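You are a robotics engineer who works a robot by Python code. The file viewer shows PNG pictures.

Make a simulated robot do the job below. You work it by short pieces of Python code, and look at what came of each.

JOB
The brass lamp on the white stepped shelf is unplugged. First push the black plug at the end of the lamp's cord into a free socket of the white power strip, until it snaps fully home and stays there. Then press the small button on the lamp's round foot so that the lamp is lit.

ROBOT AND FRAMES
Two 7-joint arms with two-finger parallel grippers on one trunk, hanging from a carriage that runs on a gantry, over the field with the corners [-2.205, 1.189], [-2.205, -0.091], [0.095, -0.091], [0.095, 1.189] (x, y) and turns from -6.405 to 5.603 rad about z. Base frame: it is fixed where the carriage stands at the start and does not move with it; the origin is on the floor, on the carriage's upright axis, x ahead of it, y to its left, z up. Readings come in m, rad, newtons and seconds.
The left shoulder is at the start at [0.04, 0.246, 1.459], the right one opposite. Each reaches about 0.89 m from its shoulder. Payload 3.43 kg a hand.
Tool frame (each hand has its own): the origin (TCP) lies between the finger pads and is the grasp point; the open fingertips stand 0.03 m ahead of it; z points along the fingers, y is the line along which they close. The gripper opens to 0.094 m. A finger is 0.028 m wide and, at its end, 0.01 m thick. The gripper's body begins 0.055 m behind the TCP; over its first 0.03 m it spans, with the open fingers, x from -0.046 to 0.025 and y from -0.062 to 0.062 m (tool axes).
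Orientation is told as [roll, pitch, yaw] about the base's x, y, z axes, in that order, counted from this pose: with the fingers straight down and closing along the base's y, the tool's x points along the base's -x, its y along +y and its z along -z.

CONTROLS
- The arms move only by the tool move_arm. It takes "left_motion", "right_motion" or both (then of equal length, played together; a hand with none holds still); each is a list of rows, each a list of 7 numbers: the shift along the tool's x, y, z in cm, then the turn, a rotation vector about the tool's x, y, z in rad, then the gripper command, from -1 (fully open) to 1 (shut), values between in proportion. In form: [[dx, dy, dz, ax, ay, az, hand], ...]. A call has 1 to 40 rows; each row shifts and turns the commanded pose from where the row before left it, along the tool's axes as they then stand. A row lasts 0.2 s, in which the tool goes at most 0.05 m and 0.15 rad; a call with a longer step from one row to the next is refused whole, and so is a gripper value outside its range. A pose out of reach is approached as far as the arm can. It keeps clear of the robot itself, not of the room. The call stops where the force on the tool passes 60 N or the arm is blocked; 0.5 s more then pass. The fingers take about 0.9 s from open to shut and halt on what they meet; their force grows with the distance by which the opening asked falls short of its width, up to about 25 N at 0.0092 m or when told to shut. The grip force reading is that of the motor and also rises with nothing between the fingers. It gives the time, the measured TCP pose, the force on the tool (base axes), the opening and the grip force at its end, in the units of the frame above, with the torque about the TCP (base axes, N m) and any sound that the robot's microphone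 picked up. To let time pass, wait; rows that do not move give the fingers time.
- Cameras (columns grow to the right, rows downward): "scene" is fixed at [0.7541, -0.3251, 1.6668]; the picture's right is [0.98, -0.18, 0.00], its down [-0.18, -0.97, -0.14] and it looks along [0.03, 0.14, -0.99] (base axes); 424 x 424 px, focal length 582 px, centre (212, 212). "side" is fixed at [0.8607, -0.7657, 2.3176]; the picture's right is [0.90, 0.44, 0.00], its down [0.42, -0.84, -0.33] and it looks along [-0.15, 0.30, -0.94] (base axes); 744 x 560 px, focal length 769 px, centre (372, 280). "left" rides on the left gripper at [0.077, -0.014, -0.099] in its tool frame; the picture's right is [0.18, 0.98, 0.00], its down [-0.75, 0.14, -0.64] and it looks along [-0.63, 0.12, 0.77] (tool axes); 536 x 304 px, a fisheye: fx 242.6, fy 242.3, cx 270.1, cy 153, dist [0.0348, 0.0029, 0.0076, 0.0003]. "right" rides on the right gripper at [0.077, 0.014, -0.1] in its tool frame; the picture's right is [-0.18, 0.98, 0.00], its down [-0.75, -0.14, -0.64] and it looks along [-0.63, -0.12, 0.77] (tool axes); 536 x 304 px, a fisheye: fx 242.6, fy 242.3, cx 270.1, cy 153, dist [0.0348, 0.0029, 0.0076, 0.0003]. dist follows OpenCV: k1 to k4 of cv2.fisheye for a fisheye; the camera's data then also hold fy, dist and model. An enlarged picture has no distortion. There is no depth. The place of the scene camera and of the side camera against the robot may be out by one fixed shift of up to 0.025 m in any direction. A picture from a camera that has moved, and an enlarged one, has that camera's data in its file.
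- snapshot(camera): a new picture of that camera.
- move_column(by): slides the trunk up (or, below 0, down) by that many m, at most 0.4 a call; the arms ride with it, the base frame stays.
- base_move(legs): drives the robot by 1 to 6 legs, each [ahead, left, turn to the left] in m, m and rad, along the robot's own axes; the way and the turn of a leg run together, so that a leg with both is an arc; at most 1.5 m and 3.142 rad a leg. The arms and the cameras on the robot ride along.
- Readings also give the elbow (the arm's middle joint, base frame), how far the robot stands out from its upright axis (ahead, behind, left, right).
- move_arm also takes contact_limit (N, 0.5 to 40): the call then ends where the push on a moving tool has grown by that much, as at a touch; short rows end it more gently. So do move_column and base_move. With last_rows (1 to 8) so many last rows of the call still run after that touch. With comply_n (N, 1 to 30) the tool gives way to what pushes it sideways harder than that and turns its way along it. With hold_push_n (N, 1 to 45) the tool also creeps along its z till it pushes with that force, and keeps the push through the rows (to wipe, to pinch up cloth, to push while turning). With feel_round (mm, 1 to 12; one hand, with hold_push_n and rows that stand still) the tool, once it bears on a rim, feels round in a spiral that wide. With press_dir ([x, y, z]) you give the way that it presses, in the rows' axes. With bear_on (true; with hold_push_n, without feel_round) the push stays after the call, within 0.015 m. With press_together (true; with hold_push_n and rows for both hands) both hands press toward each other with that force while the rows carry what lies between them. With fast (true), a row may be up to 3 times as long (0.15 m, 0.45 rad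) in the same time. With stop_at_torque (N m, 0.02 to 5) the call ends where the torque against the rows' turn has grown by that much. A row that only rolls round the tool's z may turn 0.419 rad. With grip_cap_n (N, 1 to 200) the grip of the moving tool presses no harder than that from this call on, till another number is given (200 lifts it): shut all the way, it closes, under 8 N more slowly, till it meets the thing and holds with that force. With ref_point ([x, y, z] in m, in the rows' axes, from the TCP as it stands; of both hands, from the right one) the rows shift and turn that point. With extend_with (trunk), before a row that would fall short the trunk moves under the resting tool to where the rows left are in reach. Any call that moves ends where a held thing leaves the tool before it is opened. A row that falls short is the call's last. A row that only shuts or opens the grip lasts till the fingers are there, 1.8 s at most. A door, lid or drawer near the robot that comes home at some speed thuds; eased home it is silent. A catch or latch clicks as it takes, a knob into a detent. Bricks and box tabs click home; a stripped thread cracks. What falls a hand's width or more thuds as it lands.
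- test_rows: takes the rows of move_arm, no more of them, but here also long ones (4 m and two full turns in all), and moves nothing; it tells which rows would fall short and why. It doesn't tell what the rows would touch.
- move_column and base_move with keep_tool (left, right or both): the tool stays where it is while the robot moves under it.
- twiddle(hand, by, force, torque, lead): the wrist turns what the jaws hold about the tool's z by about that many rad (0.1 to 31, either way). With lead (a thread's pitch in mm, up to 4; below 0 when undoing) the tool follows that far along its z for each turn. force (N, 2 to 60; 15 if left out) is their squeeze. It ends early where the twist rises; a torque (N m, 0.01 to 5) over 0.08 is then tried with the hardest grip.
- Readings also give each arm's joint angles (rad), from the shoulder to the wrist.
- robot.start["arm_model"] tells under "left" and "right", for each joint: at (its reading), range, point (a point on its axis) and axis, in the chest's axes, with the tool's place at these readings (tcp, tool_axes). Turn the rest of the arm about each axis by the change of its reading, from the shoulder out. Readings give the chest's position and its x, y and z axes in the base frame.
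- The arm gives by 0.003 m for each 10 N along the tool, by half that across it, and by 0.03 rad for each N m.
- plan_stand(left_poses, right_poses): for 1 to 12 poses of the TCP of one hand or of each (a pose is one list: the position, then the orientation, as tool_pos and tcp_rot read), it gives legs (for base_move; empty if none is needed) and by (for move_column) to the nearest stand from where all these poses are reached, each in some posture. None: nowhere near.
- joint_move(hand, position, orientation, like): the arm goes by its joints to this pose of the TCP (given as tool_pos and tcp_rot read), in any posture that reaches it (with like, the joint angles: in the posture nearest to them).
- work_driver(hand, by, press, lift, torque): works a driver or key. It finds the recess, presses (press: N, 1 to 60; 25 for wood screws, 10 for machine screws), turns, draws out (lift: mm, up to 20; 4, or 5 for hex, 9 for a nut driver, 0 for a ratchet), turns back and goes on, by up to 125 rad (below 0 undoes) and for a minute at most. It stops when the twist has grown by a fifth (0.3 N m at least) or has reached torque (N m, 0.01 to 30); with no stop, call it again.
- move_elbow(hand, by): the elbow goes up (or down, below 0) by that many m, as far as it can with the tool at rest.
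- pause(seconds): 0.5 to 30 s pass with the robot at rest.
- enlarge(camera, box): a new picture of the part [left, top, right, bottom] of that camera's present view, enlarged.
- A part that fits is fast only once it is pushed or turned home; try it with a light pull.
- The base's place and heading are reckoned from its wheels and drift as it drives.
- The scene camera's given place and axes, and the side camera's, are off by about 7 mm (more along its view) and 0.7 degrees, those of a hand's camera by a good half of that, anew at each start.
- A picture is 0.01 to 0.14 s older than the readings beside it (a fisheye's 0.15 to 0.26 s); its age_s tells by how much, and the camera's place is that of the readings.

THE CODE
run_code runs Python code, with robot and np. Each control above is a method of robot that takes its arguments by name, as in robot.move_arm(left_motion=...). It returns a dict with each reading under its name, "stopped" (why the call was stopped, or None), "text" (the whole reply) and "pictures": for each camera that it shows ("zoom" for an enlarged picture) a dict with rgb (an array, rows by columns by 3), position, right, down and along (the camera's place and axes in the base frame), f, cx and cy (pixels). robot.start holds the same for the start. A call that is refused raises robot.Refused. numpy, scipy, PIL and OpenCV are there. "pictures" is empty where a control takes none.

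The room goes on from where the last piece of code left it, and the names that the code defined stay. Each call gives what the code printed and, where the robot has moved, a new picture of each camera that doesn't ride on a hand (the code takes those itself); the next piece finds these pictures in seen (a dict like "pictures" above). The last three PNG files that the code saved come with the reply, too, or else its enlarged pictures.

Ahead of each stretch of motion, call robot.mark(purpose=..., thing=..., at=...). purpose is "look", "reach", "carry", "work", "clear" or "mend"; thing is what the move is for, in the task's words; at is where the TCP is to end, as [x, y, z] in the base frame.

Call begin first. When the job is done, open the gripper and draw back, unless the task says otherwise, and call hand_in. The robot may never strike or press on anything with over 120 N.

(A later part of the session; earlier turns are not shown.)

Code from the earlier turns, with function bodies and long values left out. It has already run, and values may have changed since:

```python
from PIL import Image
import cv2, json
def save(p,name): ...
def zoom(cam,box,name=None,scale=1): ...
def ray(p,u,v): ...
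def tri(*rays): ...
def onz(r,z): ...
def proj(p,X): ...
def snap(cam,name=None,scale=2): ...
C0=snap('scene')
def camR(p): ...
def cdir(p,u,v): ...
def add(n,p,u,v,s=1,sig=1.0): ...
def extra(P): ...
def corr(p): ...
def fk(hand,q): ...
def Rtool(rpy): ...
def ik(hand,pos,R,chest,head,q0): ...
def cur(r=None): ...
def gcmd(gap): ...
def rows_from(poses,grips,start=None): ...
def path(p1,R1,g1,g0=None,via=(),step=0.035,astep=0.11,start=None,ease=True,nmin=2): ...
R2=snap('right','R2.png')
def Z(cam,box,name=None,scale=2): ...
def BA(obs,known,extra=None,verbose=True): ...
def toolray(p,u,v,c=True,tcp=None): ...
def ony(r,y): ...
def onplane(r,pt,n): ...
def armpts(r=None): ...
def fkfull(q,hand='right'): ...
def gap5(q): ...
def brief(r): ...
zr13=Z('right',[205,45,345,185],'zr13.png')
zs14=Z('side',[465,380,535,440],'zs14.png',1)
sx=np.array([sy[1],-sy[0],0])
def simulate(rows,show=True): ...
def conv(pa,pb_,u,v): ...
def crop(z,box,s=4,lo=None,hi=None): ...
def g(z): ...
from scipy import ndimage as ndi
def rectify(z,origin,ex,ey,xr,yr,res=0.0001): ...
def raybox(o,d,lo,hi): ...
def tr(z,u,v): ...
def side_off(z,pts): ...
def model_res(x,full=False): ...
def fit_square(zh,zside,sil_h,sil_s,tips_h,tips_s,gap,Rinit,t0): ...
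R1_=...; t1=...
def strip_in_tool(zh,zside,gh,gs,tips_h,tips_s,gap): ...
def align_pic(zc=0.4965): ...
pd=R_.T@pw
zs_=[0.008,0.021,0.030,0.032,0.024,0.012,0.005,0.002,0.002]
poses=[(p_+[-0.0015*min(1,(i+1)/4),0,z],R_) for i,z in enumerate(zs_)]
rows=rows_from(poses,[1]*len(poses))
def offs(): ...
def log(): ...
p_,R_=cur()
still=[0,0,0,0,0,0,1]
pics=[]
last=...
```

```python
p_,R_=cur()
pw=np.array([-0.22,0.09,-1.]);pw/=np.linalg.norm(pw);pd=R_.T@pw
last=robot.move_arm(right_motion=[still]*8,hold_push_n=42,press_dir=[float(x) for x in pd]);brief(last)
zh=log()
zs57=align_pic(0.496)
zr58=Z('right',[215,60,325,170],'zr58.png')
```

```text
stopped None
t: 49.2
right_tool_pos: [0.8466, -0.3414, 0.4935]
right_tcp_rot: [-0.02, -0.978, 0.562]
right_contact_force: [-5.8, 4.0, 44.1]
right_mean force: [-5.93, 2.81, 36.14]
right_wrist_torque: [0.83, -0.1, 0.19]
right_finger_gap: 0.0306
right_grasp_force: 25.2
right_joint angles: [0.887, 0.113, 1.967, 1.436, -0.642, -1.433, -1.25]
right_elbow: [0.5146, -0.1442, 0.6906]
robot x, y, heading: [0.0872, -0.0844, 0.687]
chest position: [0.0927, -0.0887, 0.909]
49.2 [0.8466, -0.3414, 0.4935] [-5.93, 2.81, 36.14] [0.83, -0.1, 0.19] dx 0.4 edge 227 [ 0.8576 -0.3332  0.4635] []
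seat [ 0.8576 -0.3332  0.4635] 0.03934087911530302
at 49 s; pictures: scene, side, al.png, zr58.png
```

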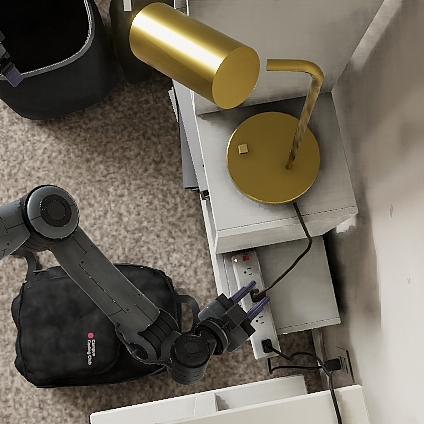

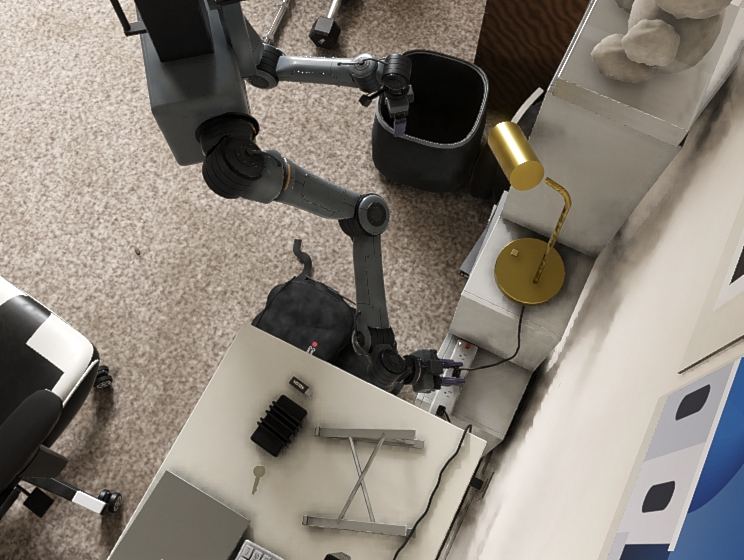

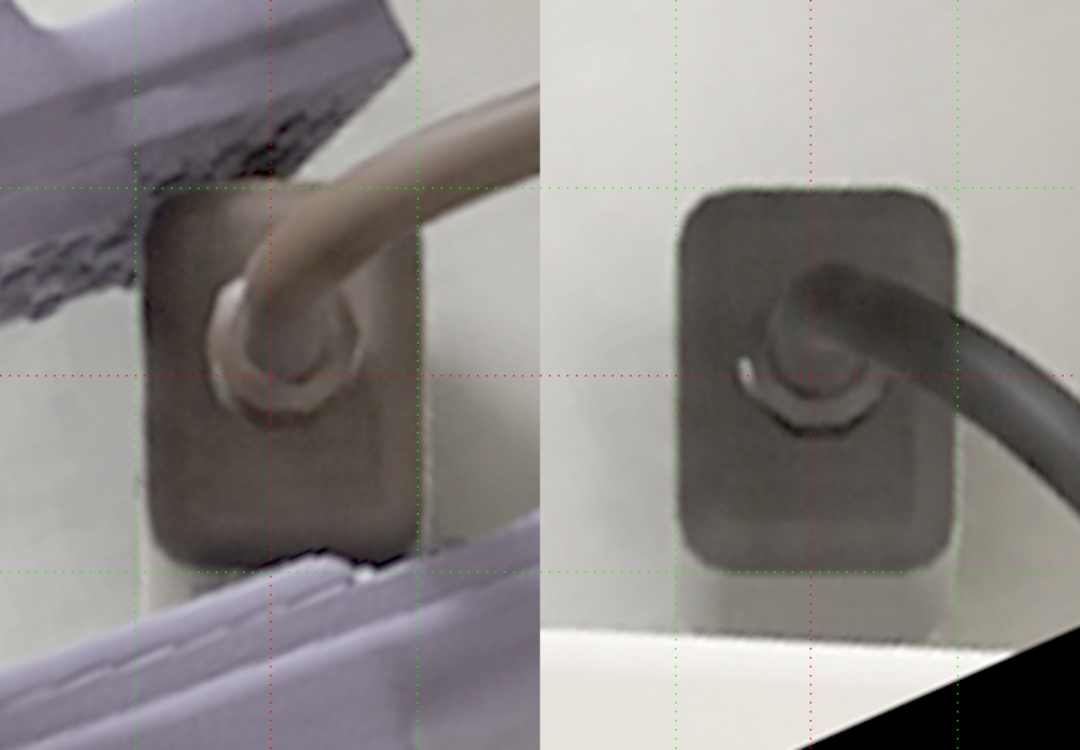

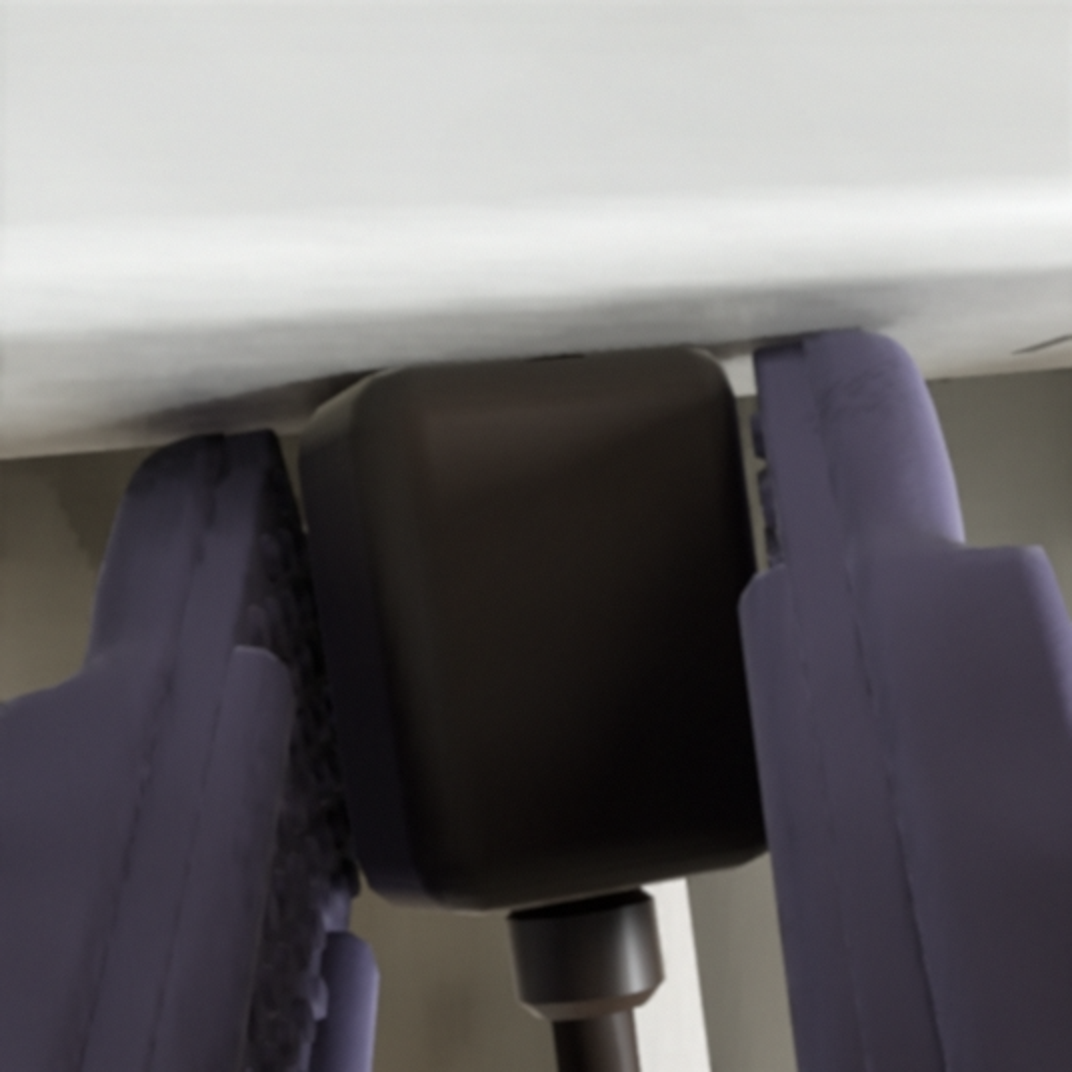

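```python
def offs2():
    zh=Z('right',[215,60,325,170]);ih=g(zh);pr=np.diff(ndi.gaussian_filter1d(ih[150:260,5:40].mean(1),1));k=np.argmin(pr)
    return round(float(k+150+0.5*(pr[k-1]-pr[k+1])/(pr[k-1]-2*pr[k]+pr[k+1])),1)
robot.mark(purpose='work',thing='black plug (light pull to check that it holds)',at=[0.8455,-0.341,0.495])
last=robot.move_arm(right_motion=[[*(-pd*0.45),0,0,0,1]]*3+[still]*2);log()
pics=[]
for i in range(8):
    fz=last['right_mean force'][2]+0.9
    st=max(0.055,(fz-1.0)/32)
    last=robot.move_arm(right_motion=[[*(-pd*st),0,0,0,1]]+[still]*3);pics.append(log());e=offs2();print('   edge',e)
    fz2=last['right_mean force'][2]+0.9
    if fz2<-1.2 or (fz<0.5 and fz2<0.5): break
zs59=align_pic(0.4945)
Image.fromarray(np.vstack([np.asarray(z['rgb']).astype('uint8')[130:260] for z in pics])).resize((1072,260*len(pics))).save('a.png')
```

```text
50.3 [0.8469, -0.3411, 0.494] [1.45, -0.59, 9.28] [0.2, -0.09, -0.05] dx 0.6 edge 225 [ 0.8577 -0.3333  0.4635] []
51.2 [0.8459, -0.3399, 0.4937] [0.75, -0.38, 2.99] [0.07, -0.08, -0.03] dx -1.1 edge 227 [ 0.8577 -0.3333  0.4635] []
   edge 226.9
52.1 [0.8458, -0.3394, 0.4937] [-0.23, -0.01, 2.16] [0.05, 0.0, -0.01] dx -1.2 edge 227 [ 0.8577 -0.3333  0.4635] []
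   edge 227.5
53.0 [0.8459, -0.3394, 0.4937] [-0.49, 0.05, 2.62] [0.06, -0.04, -0.01] dx -1.05 edge 227 [ 0.8577 -0.3333  0.4635] []
   edge 227.3
53.9 [0.8451, -0.3396, 0.4945] [-0.34, -0.15, -0.97] [0.02, 0.03, 0.02] dx -1.1 edge 223 [ 0.8577 -0.3333  0.4635] []
   edge 223.2
54.8 [0.844, -0.3398, 0.495] [0.11, -0.47, -1.47] [-0.02, 0.03, 0.01] dx -0.55 edge 223 [ 0.8577 -0.3333  0.4635] []
   edge 222.7
seat [ 0.8577 -0.3333  0.4635] 0.03920804244504927
at 55 s; pictures: scene, side, al.png, a.png
```

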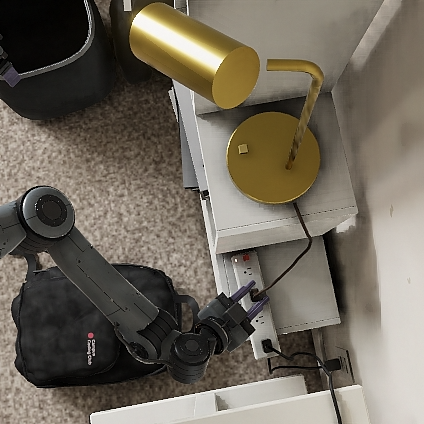

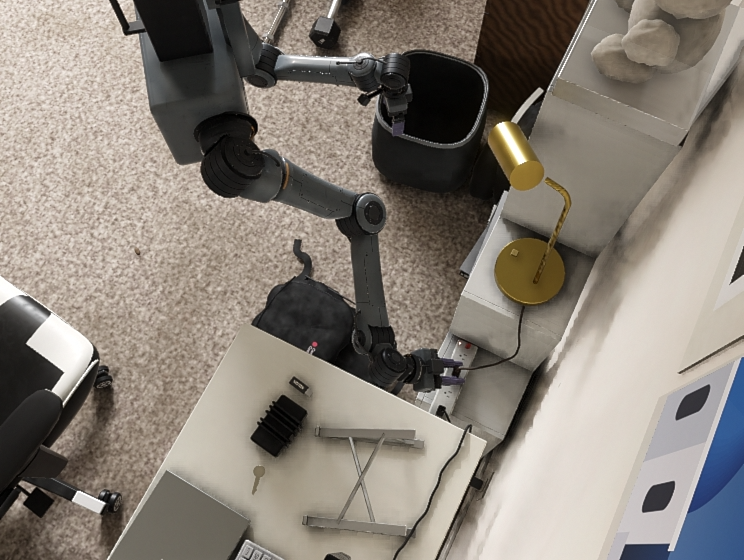

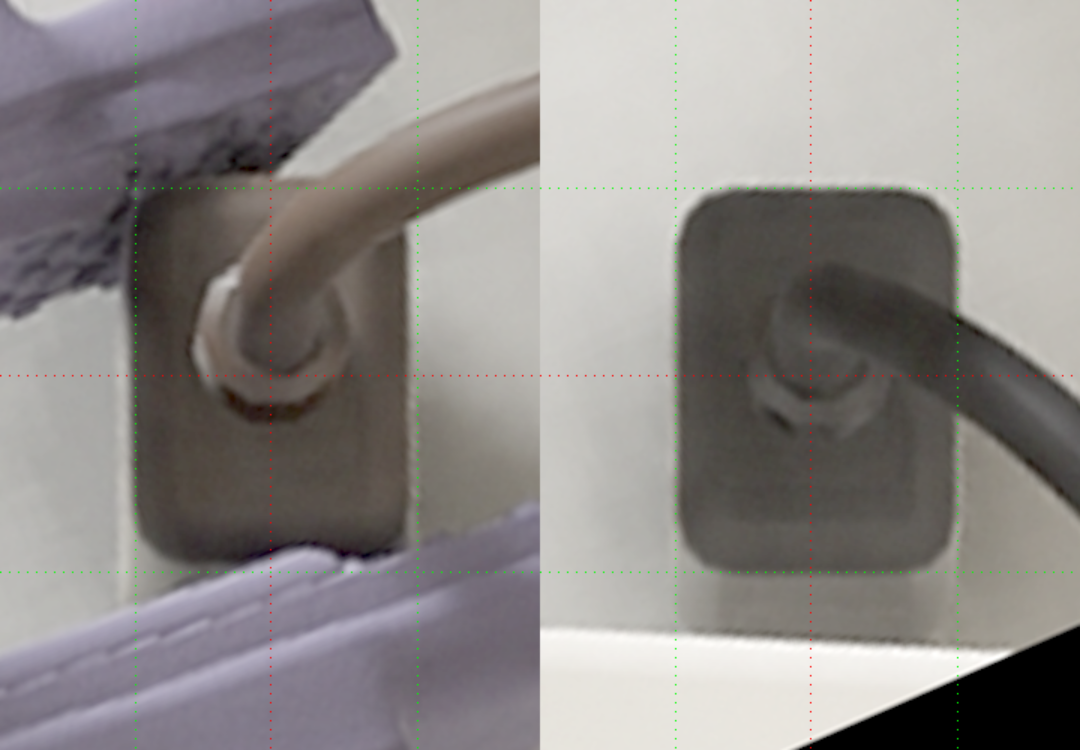

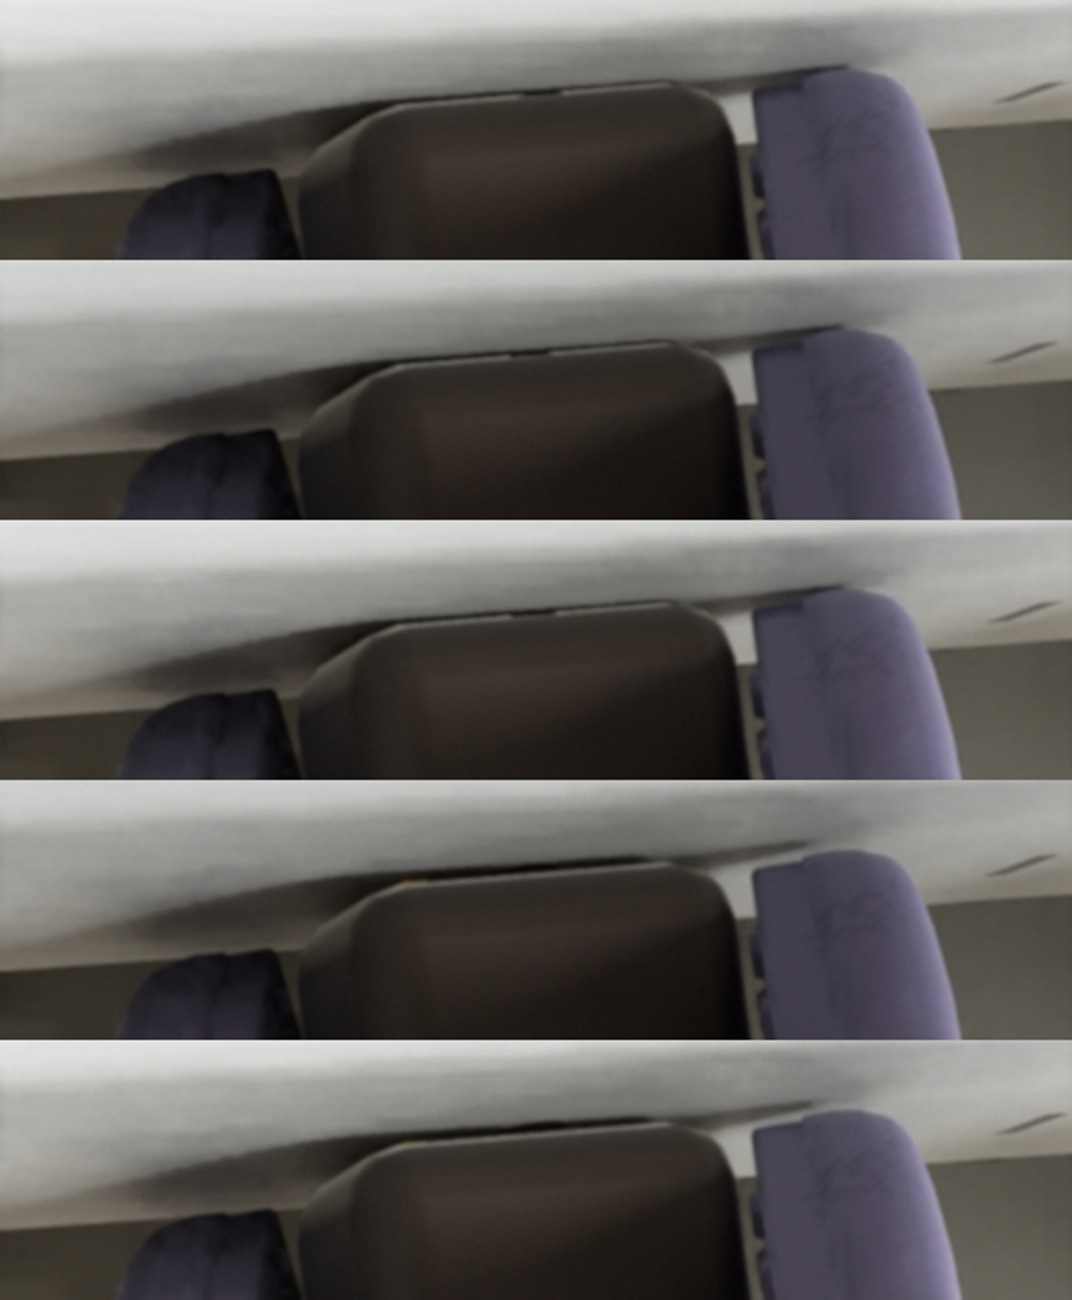

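```python
# height of the plug's underside over the step at the start
h=0.0453/2+0.001
def tr1(z,u,v): return toolray(z,u,v)
e=[]
for (u,v),X in [((458,309),(-0.0139,h,0.0296)),((323,433),(-0.0139,-h,0.0296))]:
    o,d=tr1(zs14,u,v);w=np.array(X)-o;e.append(w-(w@d)*d)
of=np.mean(e,0);print(e)
o,d1=tr1(zs14,0,318);_,d2=tr1(zs14,416,521);nrm=np.cross(d1,d2)
oh_,_=side_off(zr13,[((749,393),(0.0138,h,0.0295)),((214,481),(0.0138,-h,0.0295))])
for uv in [(0,492),(86,545),(272,646),(358,698)]:
    o2,d=tr(zr13,*uv);X=onplane((o2+oh_,d),o+of,nrm);print('seam in plug frame',R1_.T@(X-t1))
za=Z('side',[445,343,480,370],'za.png');zb=Z('side',[432,383,467,420],'zb.png')
zc=Z('right',[60,60,420,190],'zc.png')
```

```text
[array([ 0.0008,  0.0006, -0.0006]), array([-0.    ,  0.0018, -0.0004])]
seam in plug frame [-0.0073 -0.0424 -0.0001]
seam in plug frame [ 0.0028 -0.0385  0.0004]
seam in plug frame [ 0.0289 -0.0281  0.0002]
seam in plug frame [ 0.0438 -0.0223  0.0007]
at 55 s; pictures: za.png, zb.png, zc.png
```

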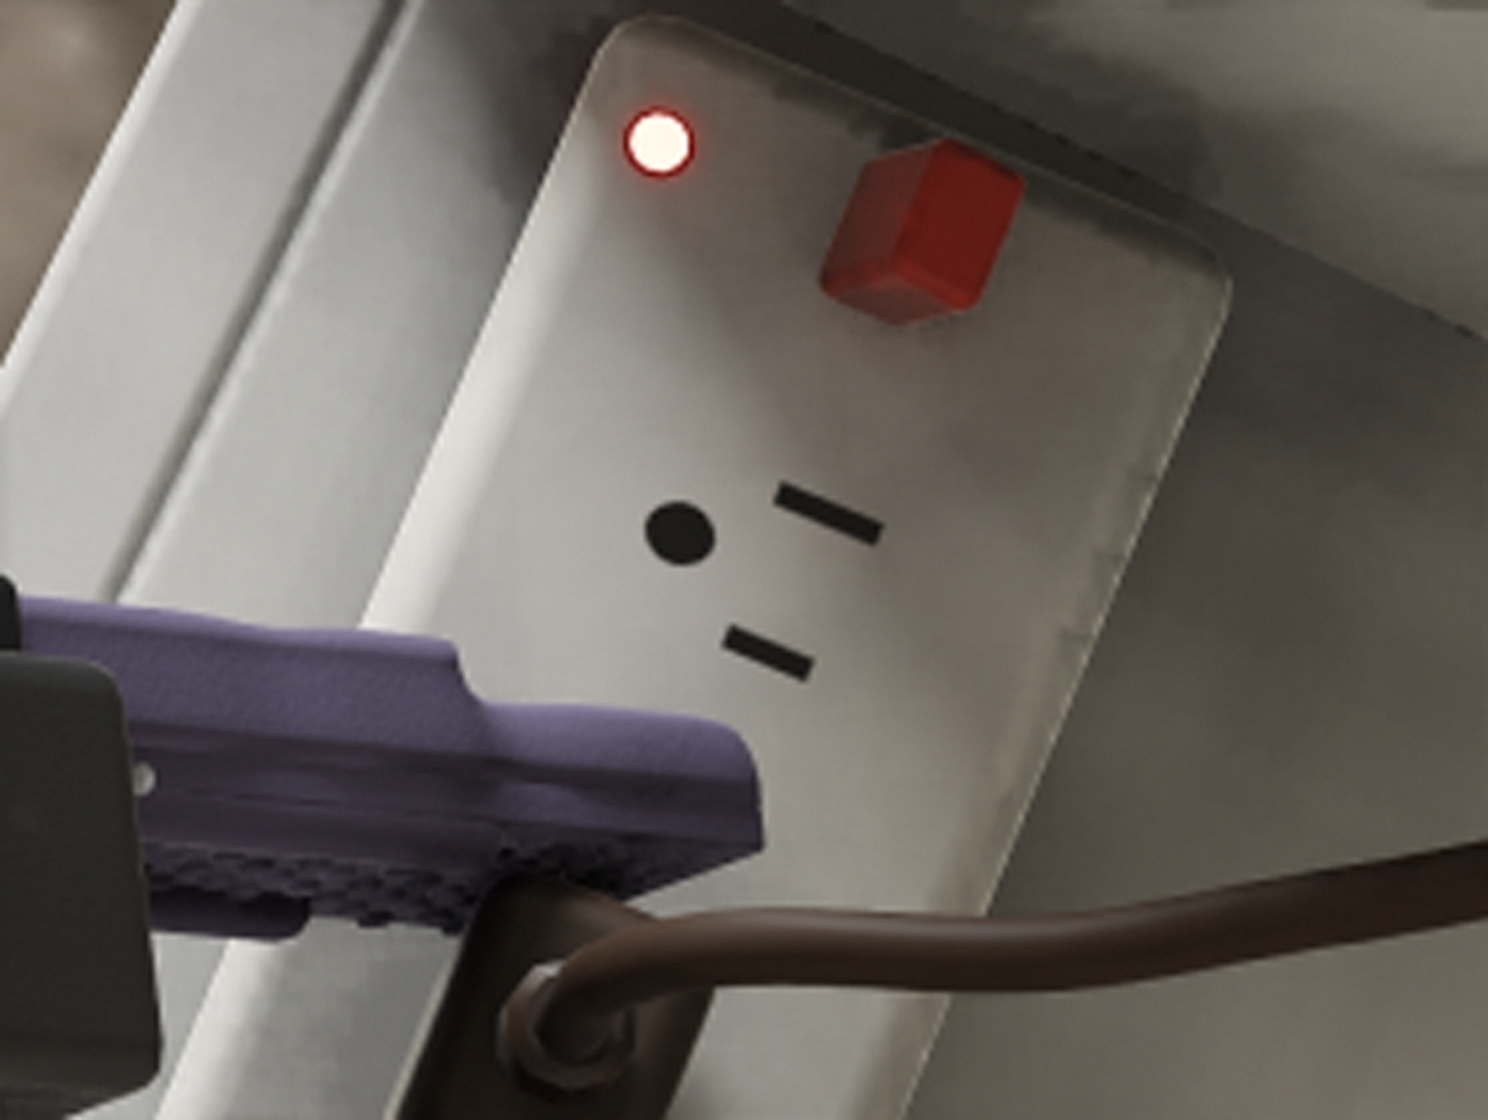

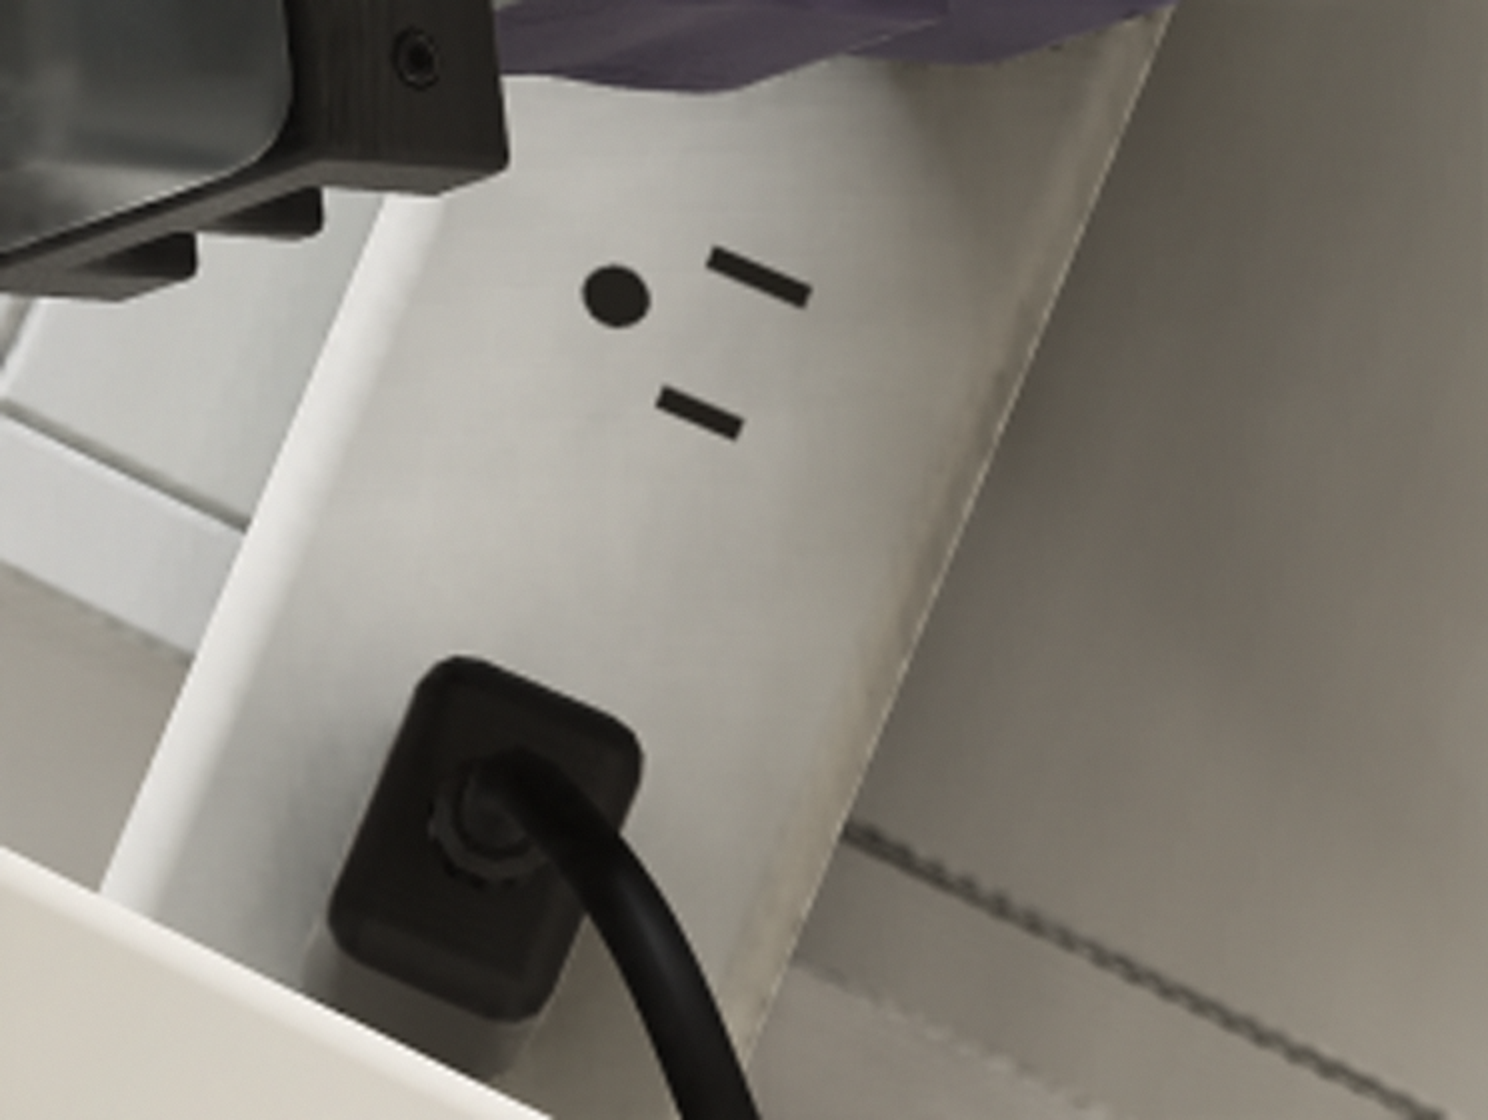

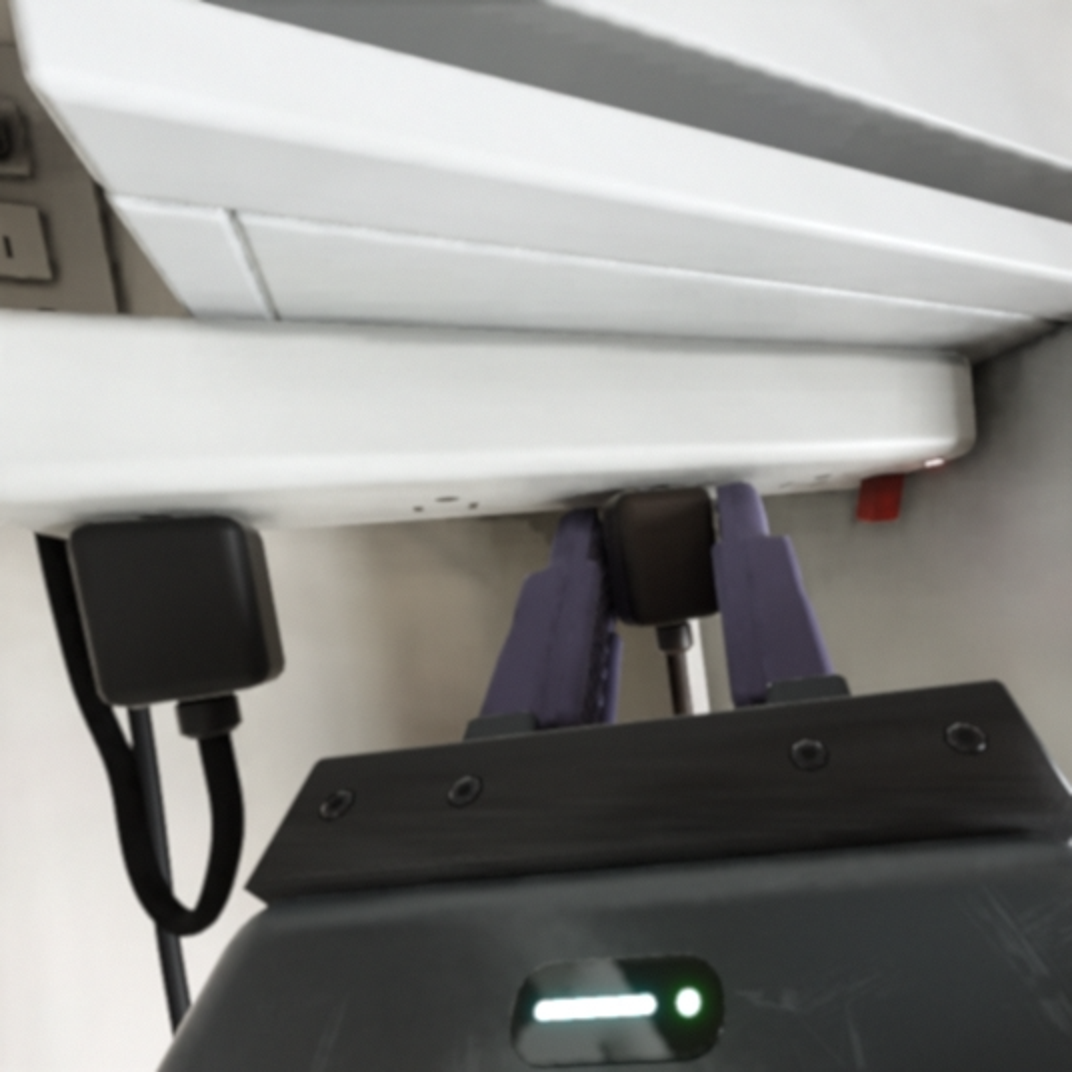

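```python
zc60=Z('scene',[225,190,365,400],'zc60.png',3)
zs61=Z('side',[425,295,545,440],'zs61.png',2)
zr62=Z('right',[330,50,430,130],'zr62.png',2)
```

```text
at 55 s; pictures: zc60.png, zs61.png, zr62.png
```

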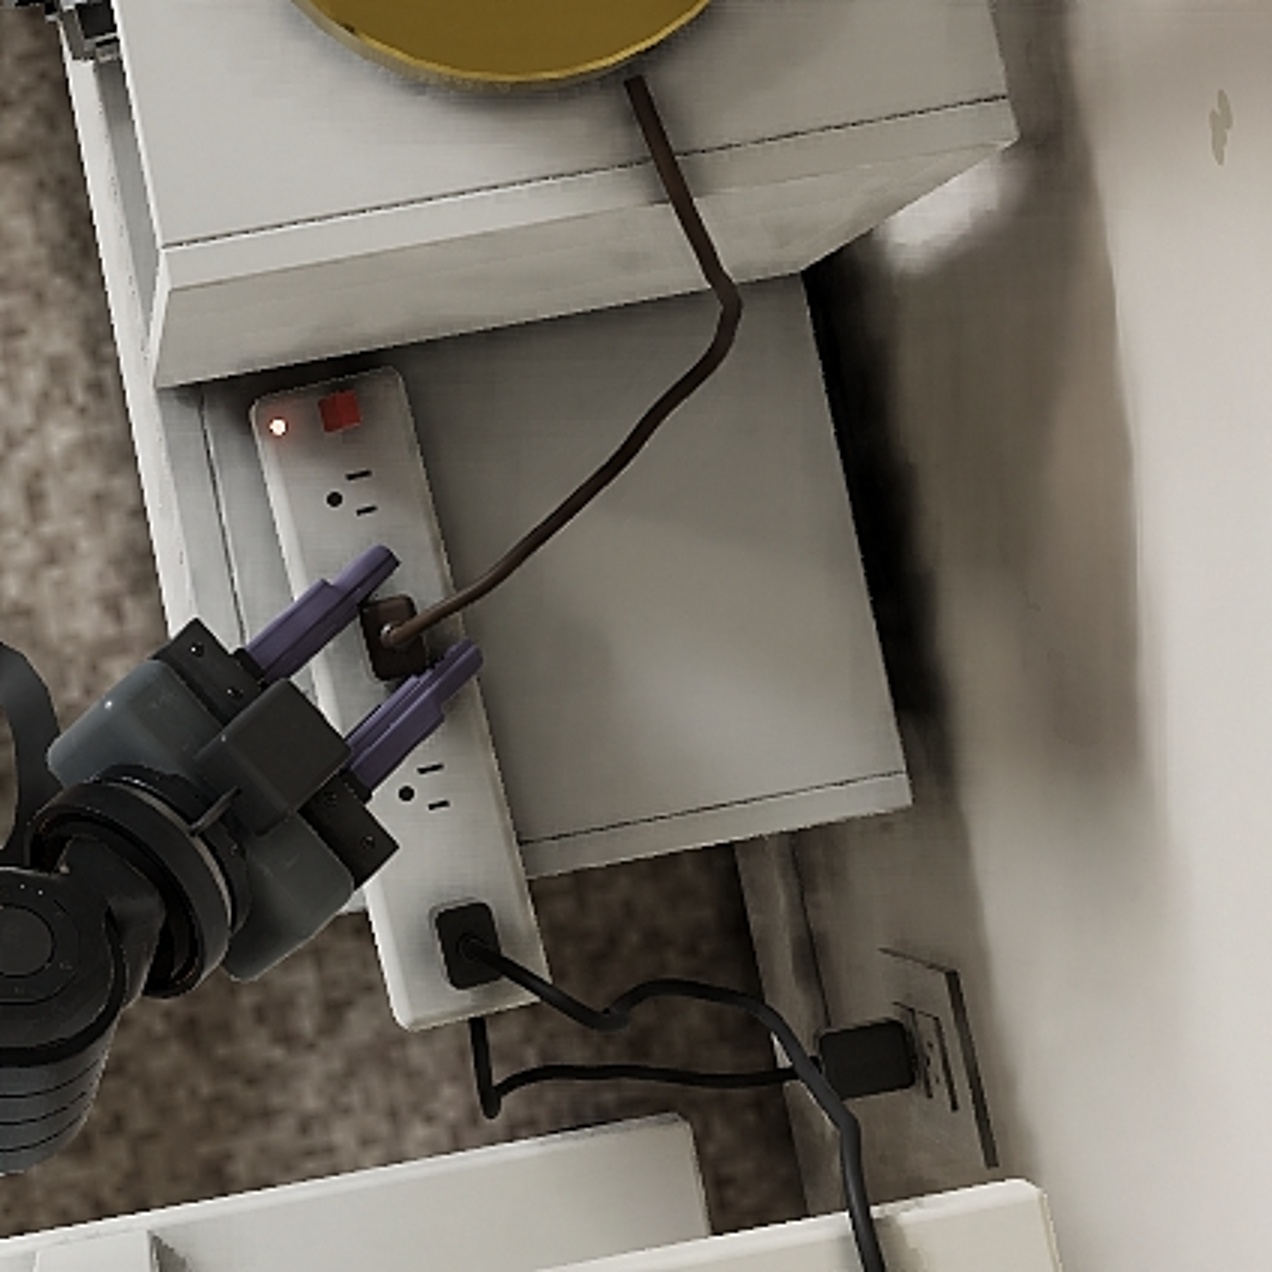

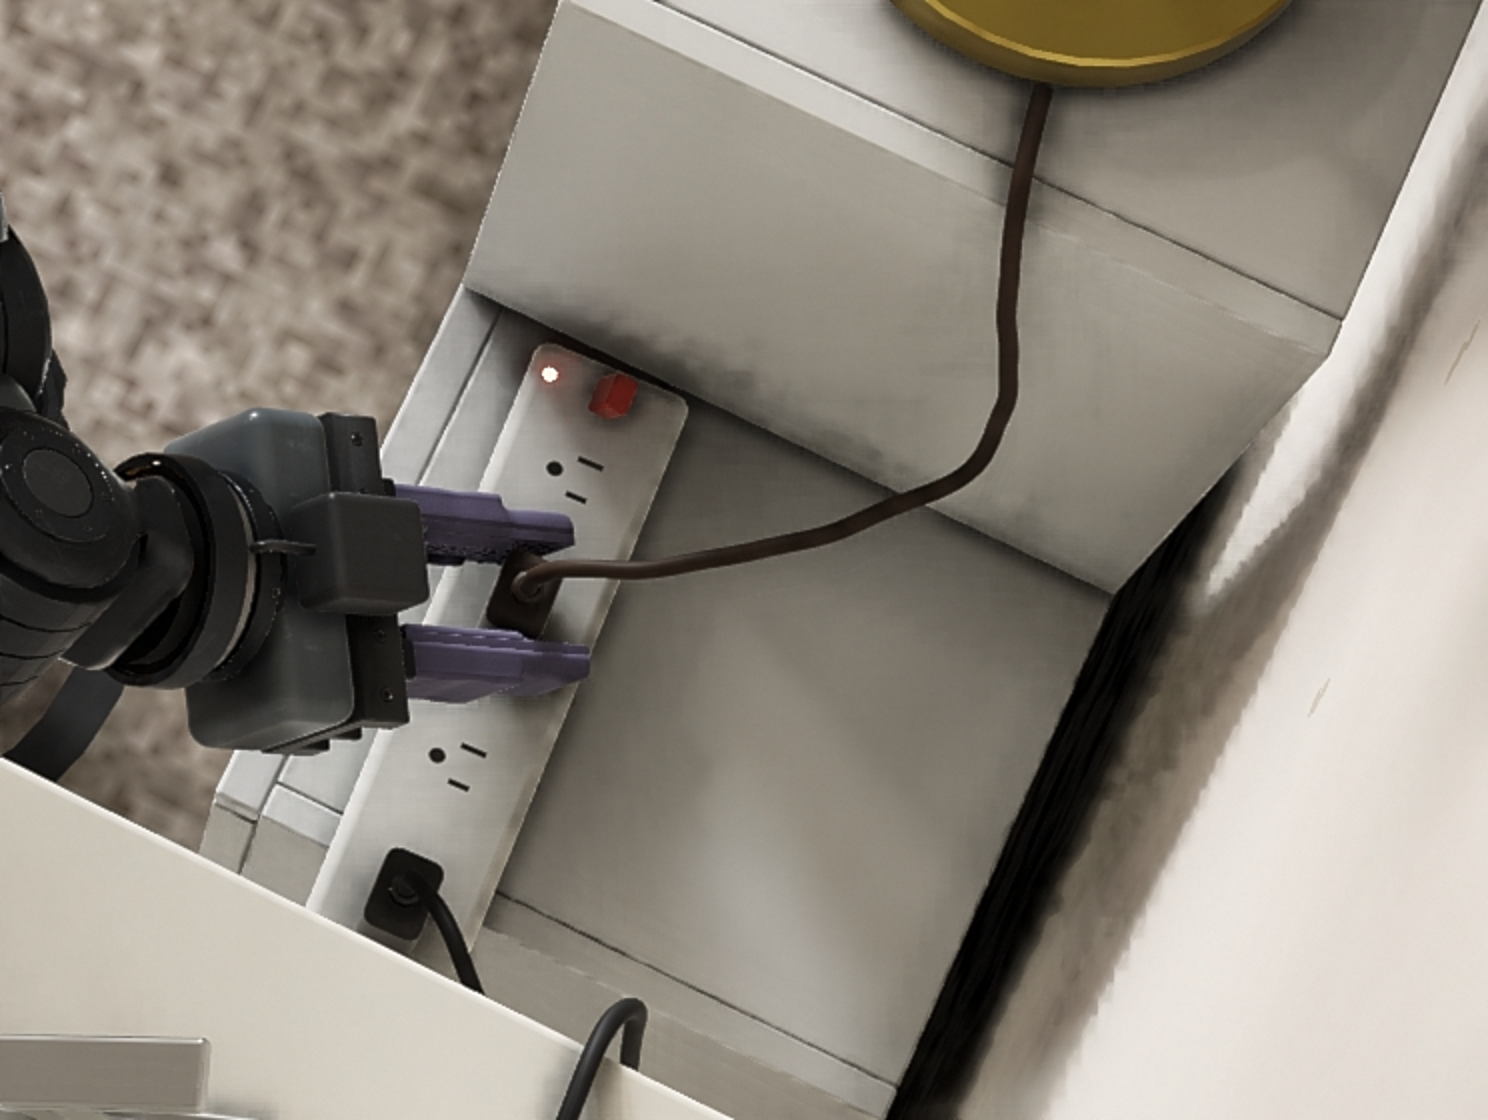

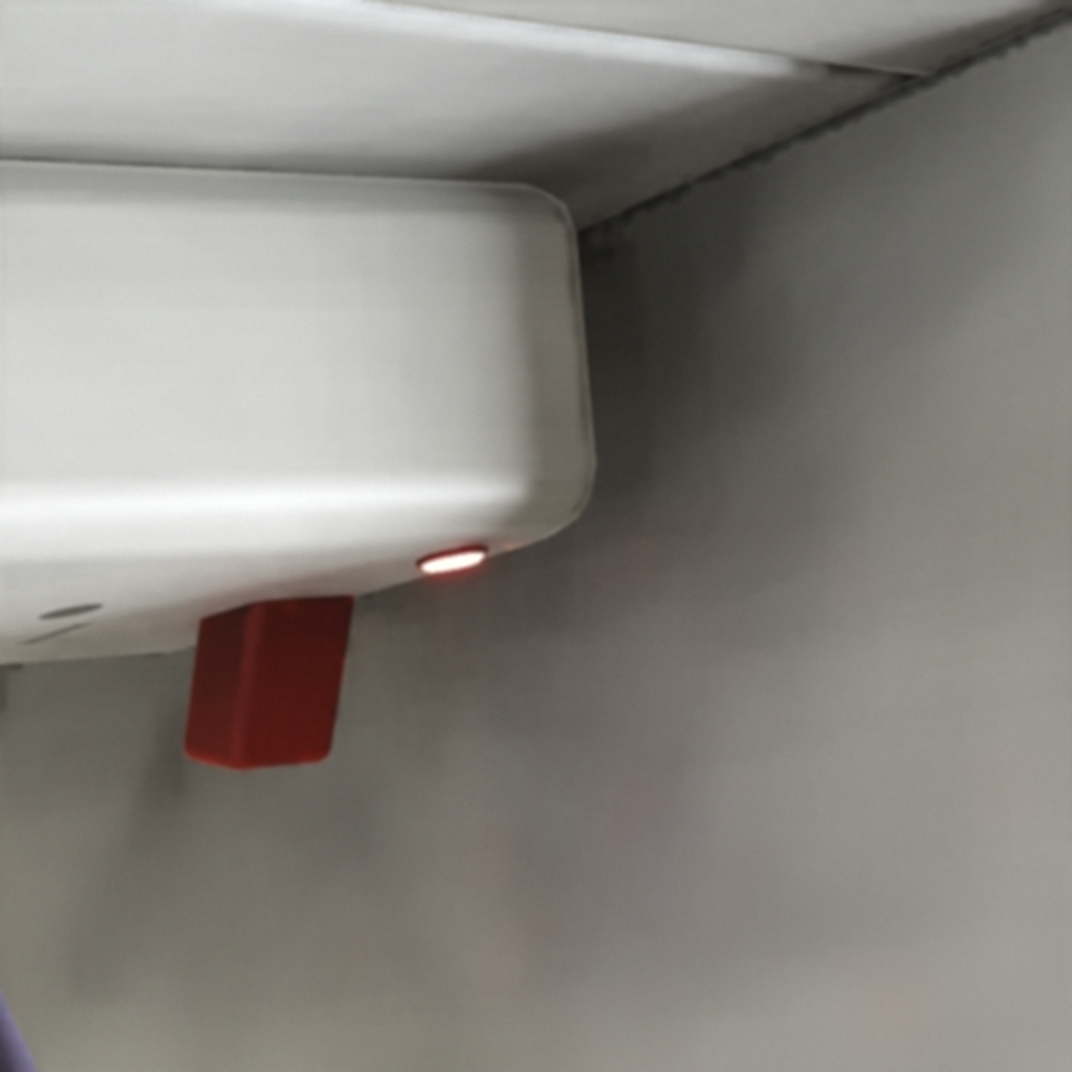

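```python
def dens(pts,n=400):
    pts=np.array(pts,float);L=np.r_[0,np.cumsum(np.linalg.norm(np.diff(pts,axis=0),axis=1))];t=np.linspace(0,L[-1],n)
    return np.c_[np.interp(t,L,pts[:,0]),np.interp(t,L,pts[:,1])]
# cord at the start: hand picture R2 against the scene picture C0
A=[(573,40),(580,57),(595,75),(625,92),(655,99),(700,118),(740,145),(775,170),(810,182),(840,177),(863,169)]
B=dens([(957,908),(978,903),(993,886),(998,850),(990,812),(960,775),(925,720),(905,665),(885,610)])
cB=corr(C0);rB=[ray(cB,u/3,v/3) for u,v in B];X=[]
for u,v in A:
    r=ray(corr(R2),u/2,v/2);ts=[tri(r,q) for q in rB];k=int(np.argmin([t[1][0] for t in ts]));X.append(ts[k][0]);print(k,ts[k][0],round(ts[k][1][0],4))
print('length',np.linalg.norm(np.diff(X,axis=0),axis=1).sum())
for nm,a_,b_ in [('sw top -x-y',(243,765),(905,262)),('sw top -x+y',(330,757),(948,143)),('sw top +x-y',(186,752),(975,305)),('sw base -x-y',(258,603),(822,285)),('g1',(70,611),(680,533))]:
    print(nm,tri(ray(corr(zr62),a_[0]/2,a_[1]/2),ray(corr(za),b_[0]/2,b_[1]/2)))
# finger outline from above, in the seat's frame
c=corr(zc60);o=(onz(ray(c,334.5/3,498.5/3),0.4638)+onz(ray(c,406.5/3,793.5/3),0.4638))/2+0.0063*sx
p_,R_=cur()
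for uv in [(481,661),(443,707),(444,722),(400,770),(368,800),(398,848)]:
    r=toolray(zc60,uv[0]/3,uv[1]/3);X=r[0]+r[1]*(-0.011-r[0][0])/r[1][0];print(uv,'tool',X,'rel seat',p_+R_@X-o)
r=toolray(zc60,466/3,641/3);print('inner tip',r[0]+r[1]*(-0.014-r[0][0])/r[1][0])
```

```text
0 [ 0.9808 -0.3715  0.4873] 0.0003
15 [ 0.9854 -0.3702  0.51  ] 0.0
44 [ 0.9956 -0.3629  0.5312] 0.0
89 [ 0.9993 -0.3404  0.5639] 0.0001
135 [ 0.9947 -0.3159  0.5895] 0.0
207 [ 0.9669 -0.2843  0.6478] 0.0
255 [ 0.9498 -0.2648  0.6928] 0.0001
292 [ 0.9406 -0.2501  0.7236] 0.0001
330 [ 0.9349 -0.2341  0.741 ] 0.0001
366 [ 0.9319 -0.2177  0.7451] 0.0001
395 [ 0.9301 -0.2042  0.7455] 0.0001
length 0.33775286180841757
sw top -x-y (array([ 0.8559, -0.2599,  0.4808]), [0.0011401672050516158, 0.0011401672050517198])
sw top -x+y (array([ 0.855 , -0.2499,  0.481 ]), [0.0011826594707197427, 0.001182659470719884])
sw top +x-y (array([ 0.8622, -0.2601,  0.4785]), [0.000985301158191677, 0.000985301158191735])
sw base -x-y (array([ 0.851 , -0.2607,  0.4672]), [0.000890203138744514, 0.0008902031387445088])
g1 (array([ 0.8492, -0.2835,  0.4671]), [0.0007390851902392009, 0.0007390851902392015])
(481, 661) tool [-0.011  -0.0261  0.0316] rel seat [ 0.027  -0.0124  0.0223]
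(443, 707) tool [-0.011  -0.0279  0.0064] rel seat [ 0.0103 -0.0245  0.0369]
(444, 722) tool [-0.011  -0.0315  0.0025] rel seat [ 0.0094 -0.0292  0.0392]
(400, 770) tool [-0.011  -0.0323 -0.0243] rel seat [-0.0089 -0.041   0.0546]
(368, 800) tool [-0.011  -0.0318 -0.0419] rel seat [-0.0215 -0.0479  0.0648]
(398, 848) tool [-0.011  -0.049  -0.0458] rel seat [-0.0154 -0.0642  0.0673]
inner tip [-0.014  -0.0178  0.0301]
at 55 s; pictures: none, as the robot has not moved
```

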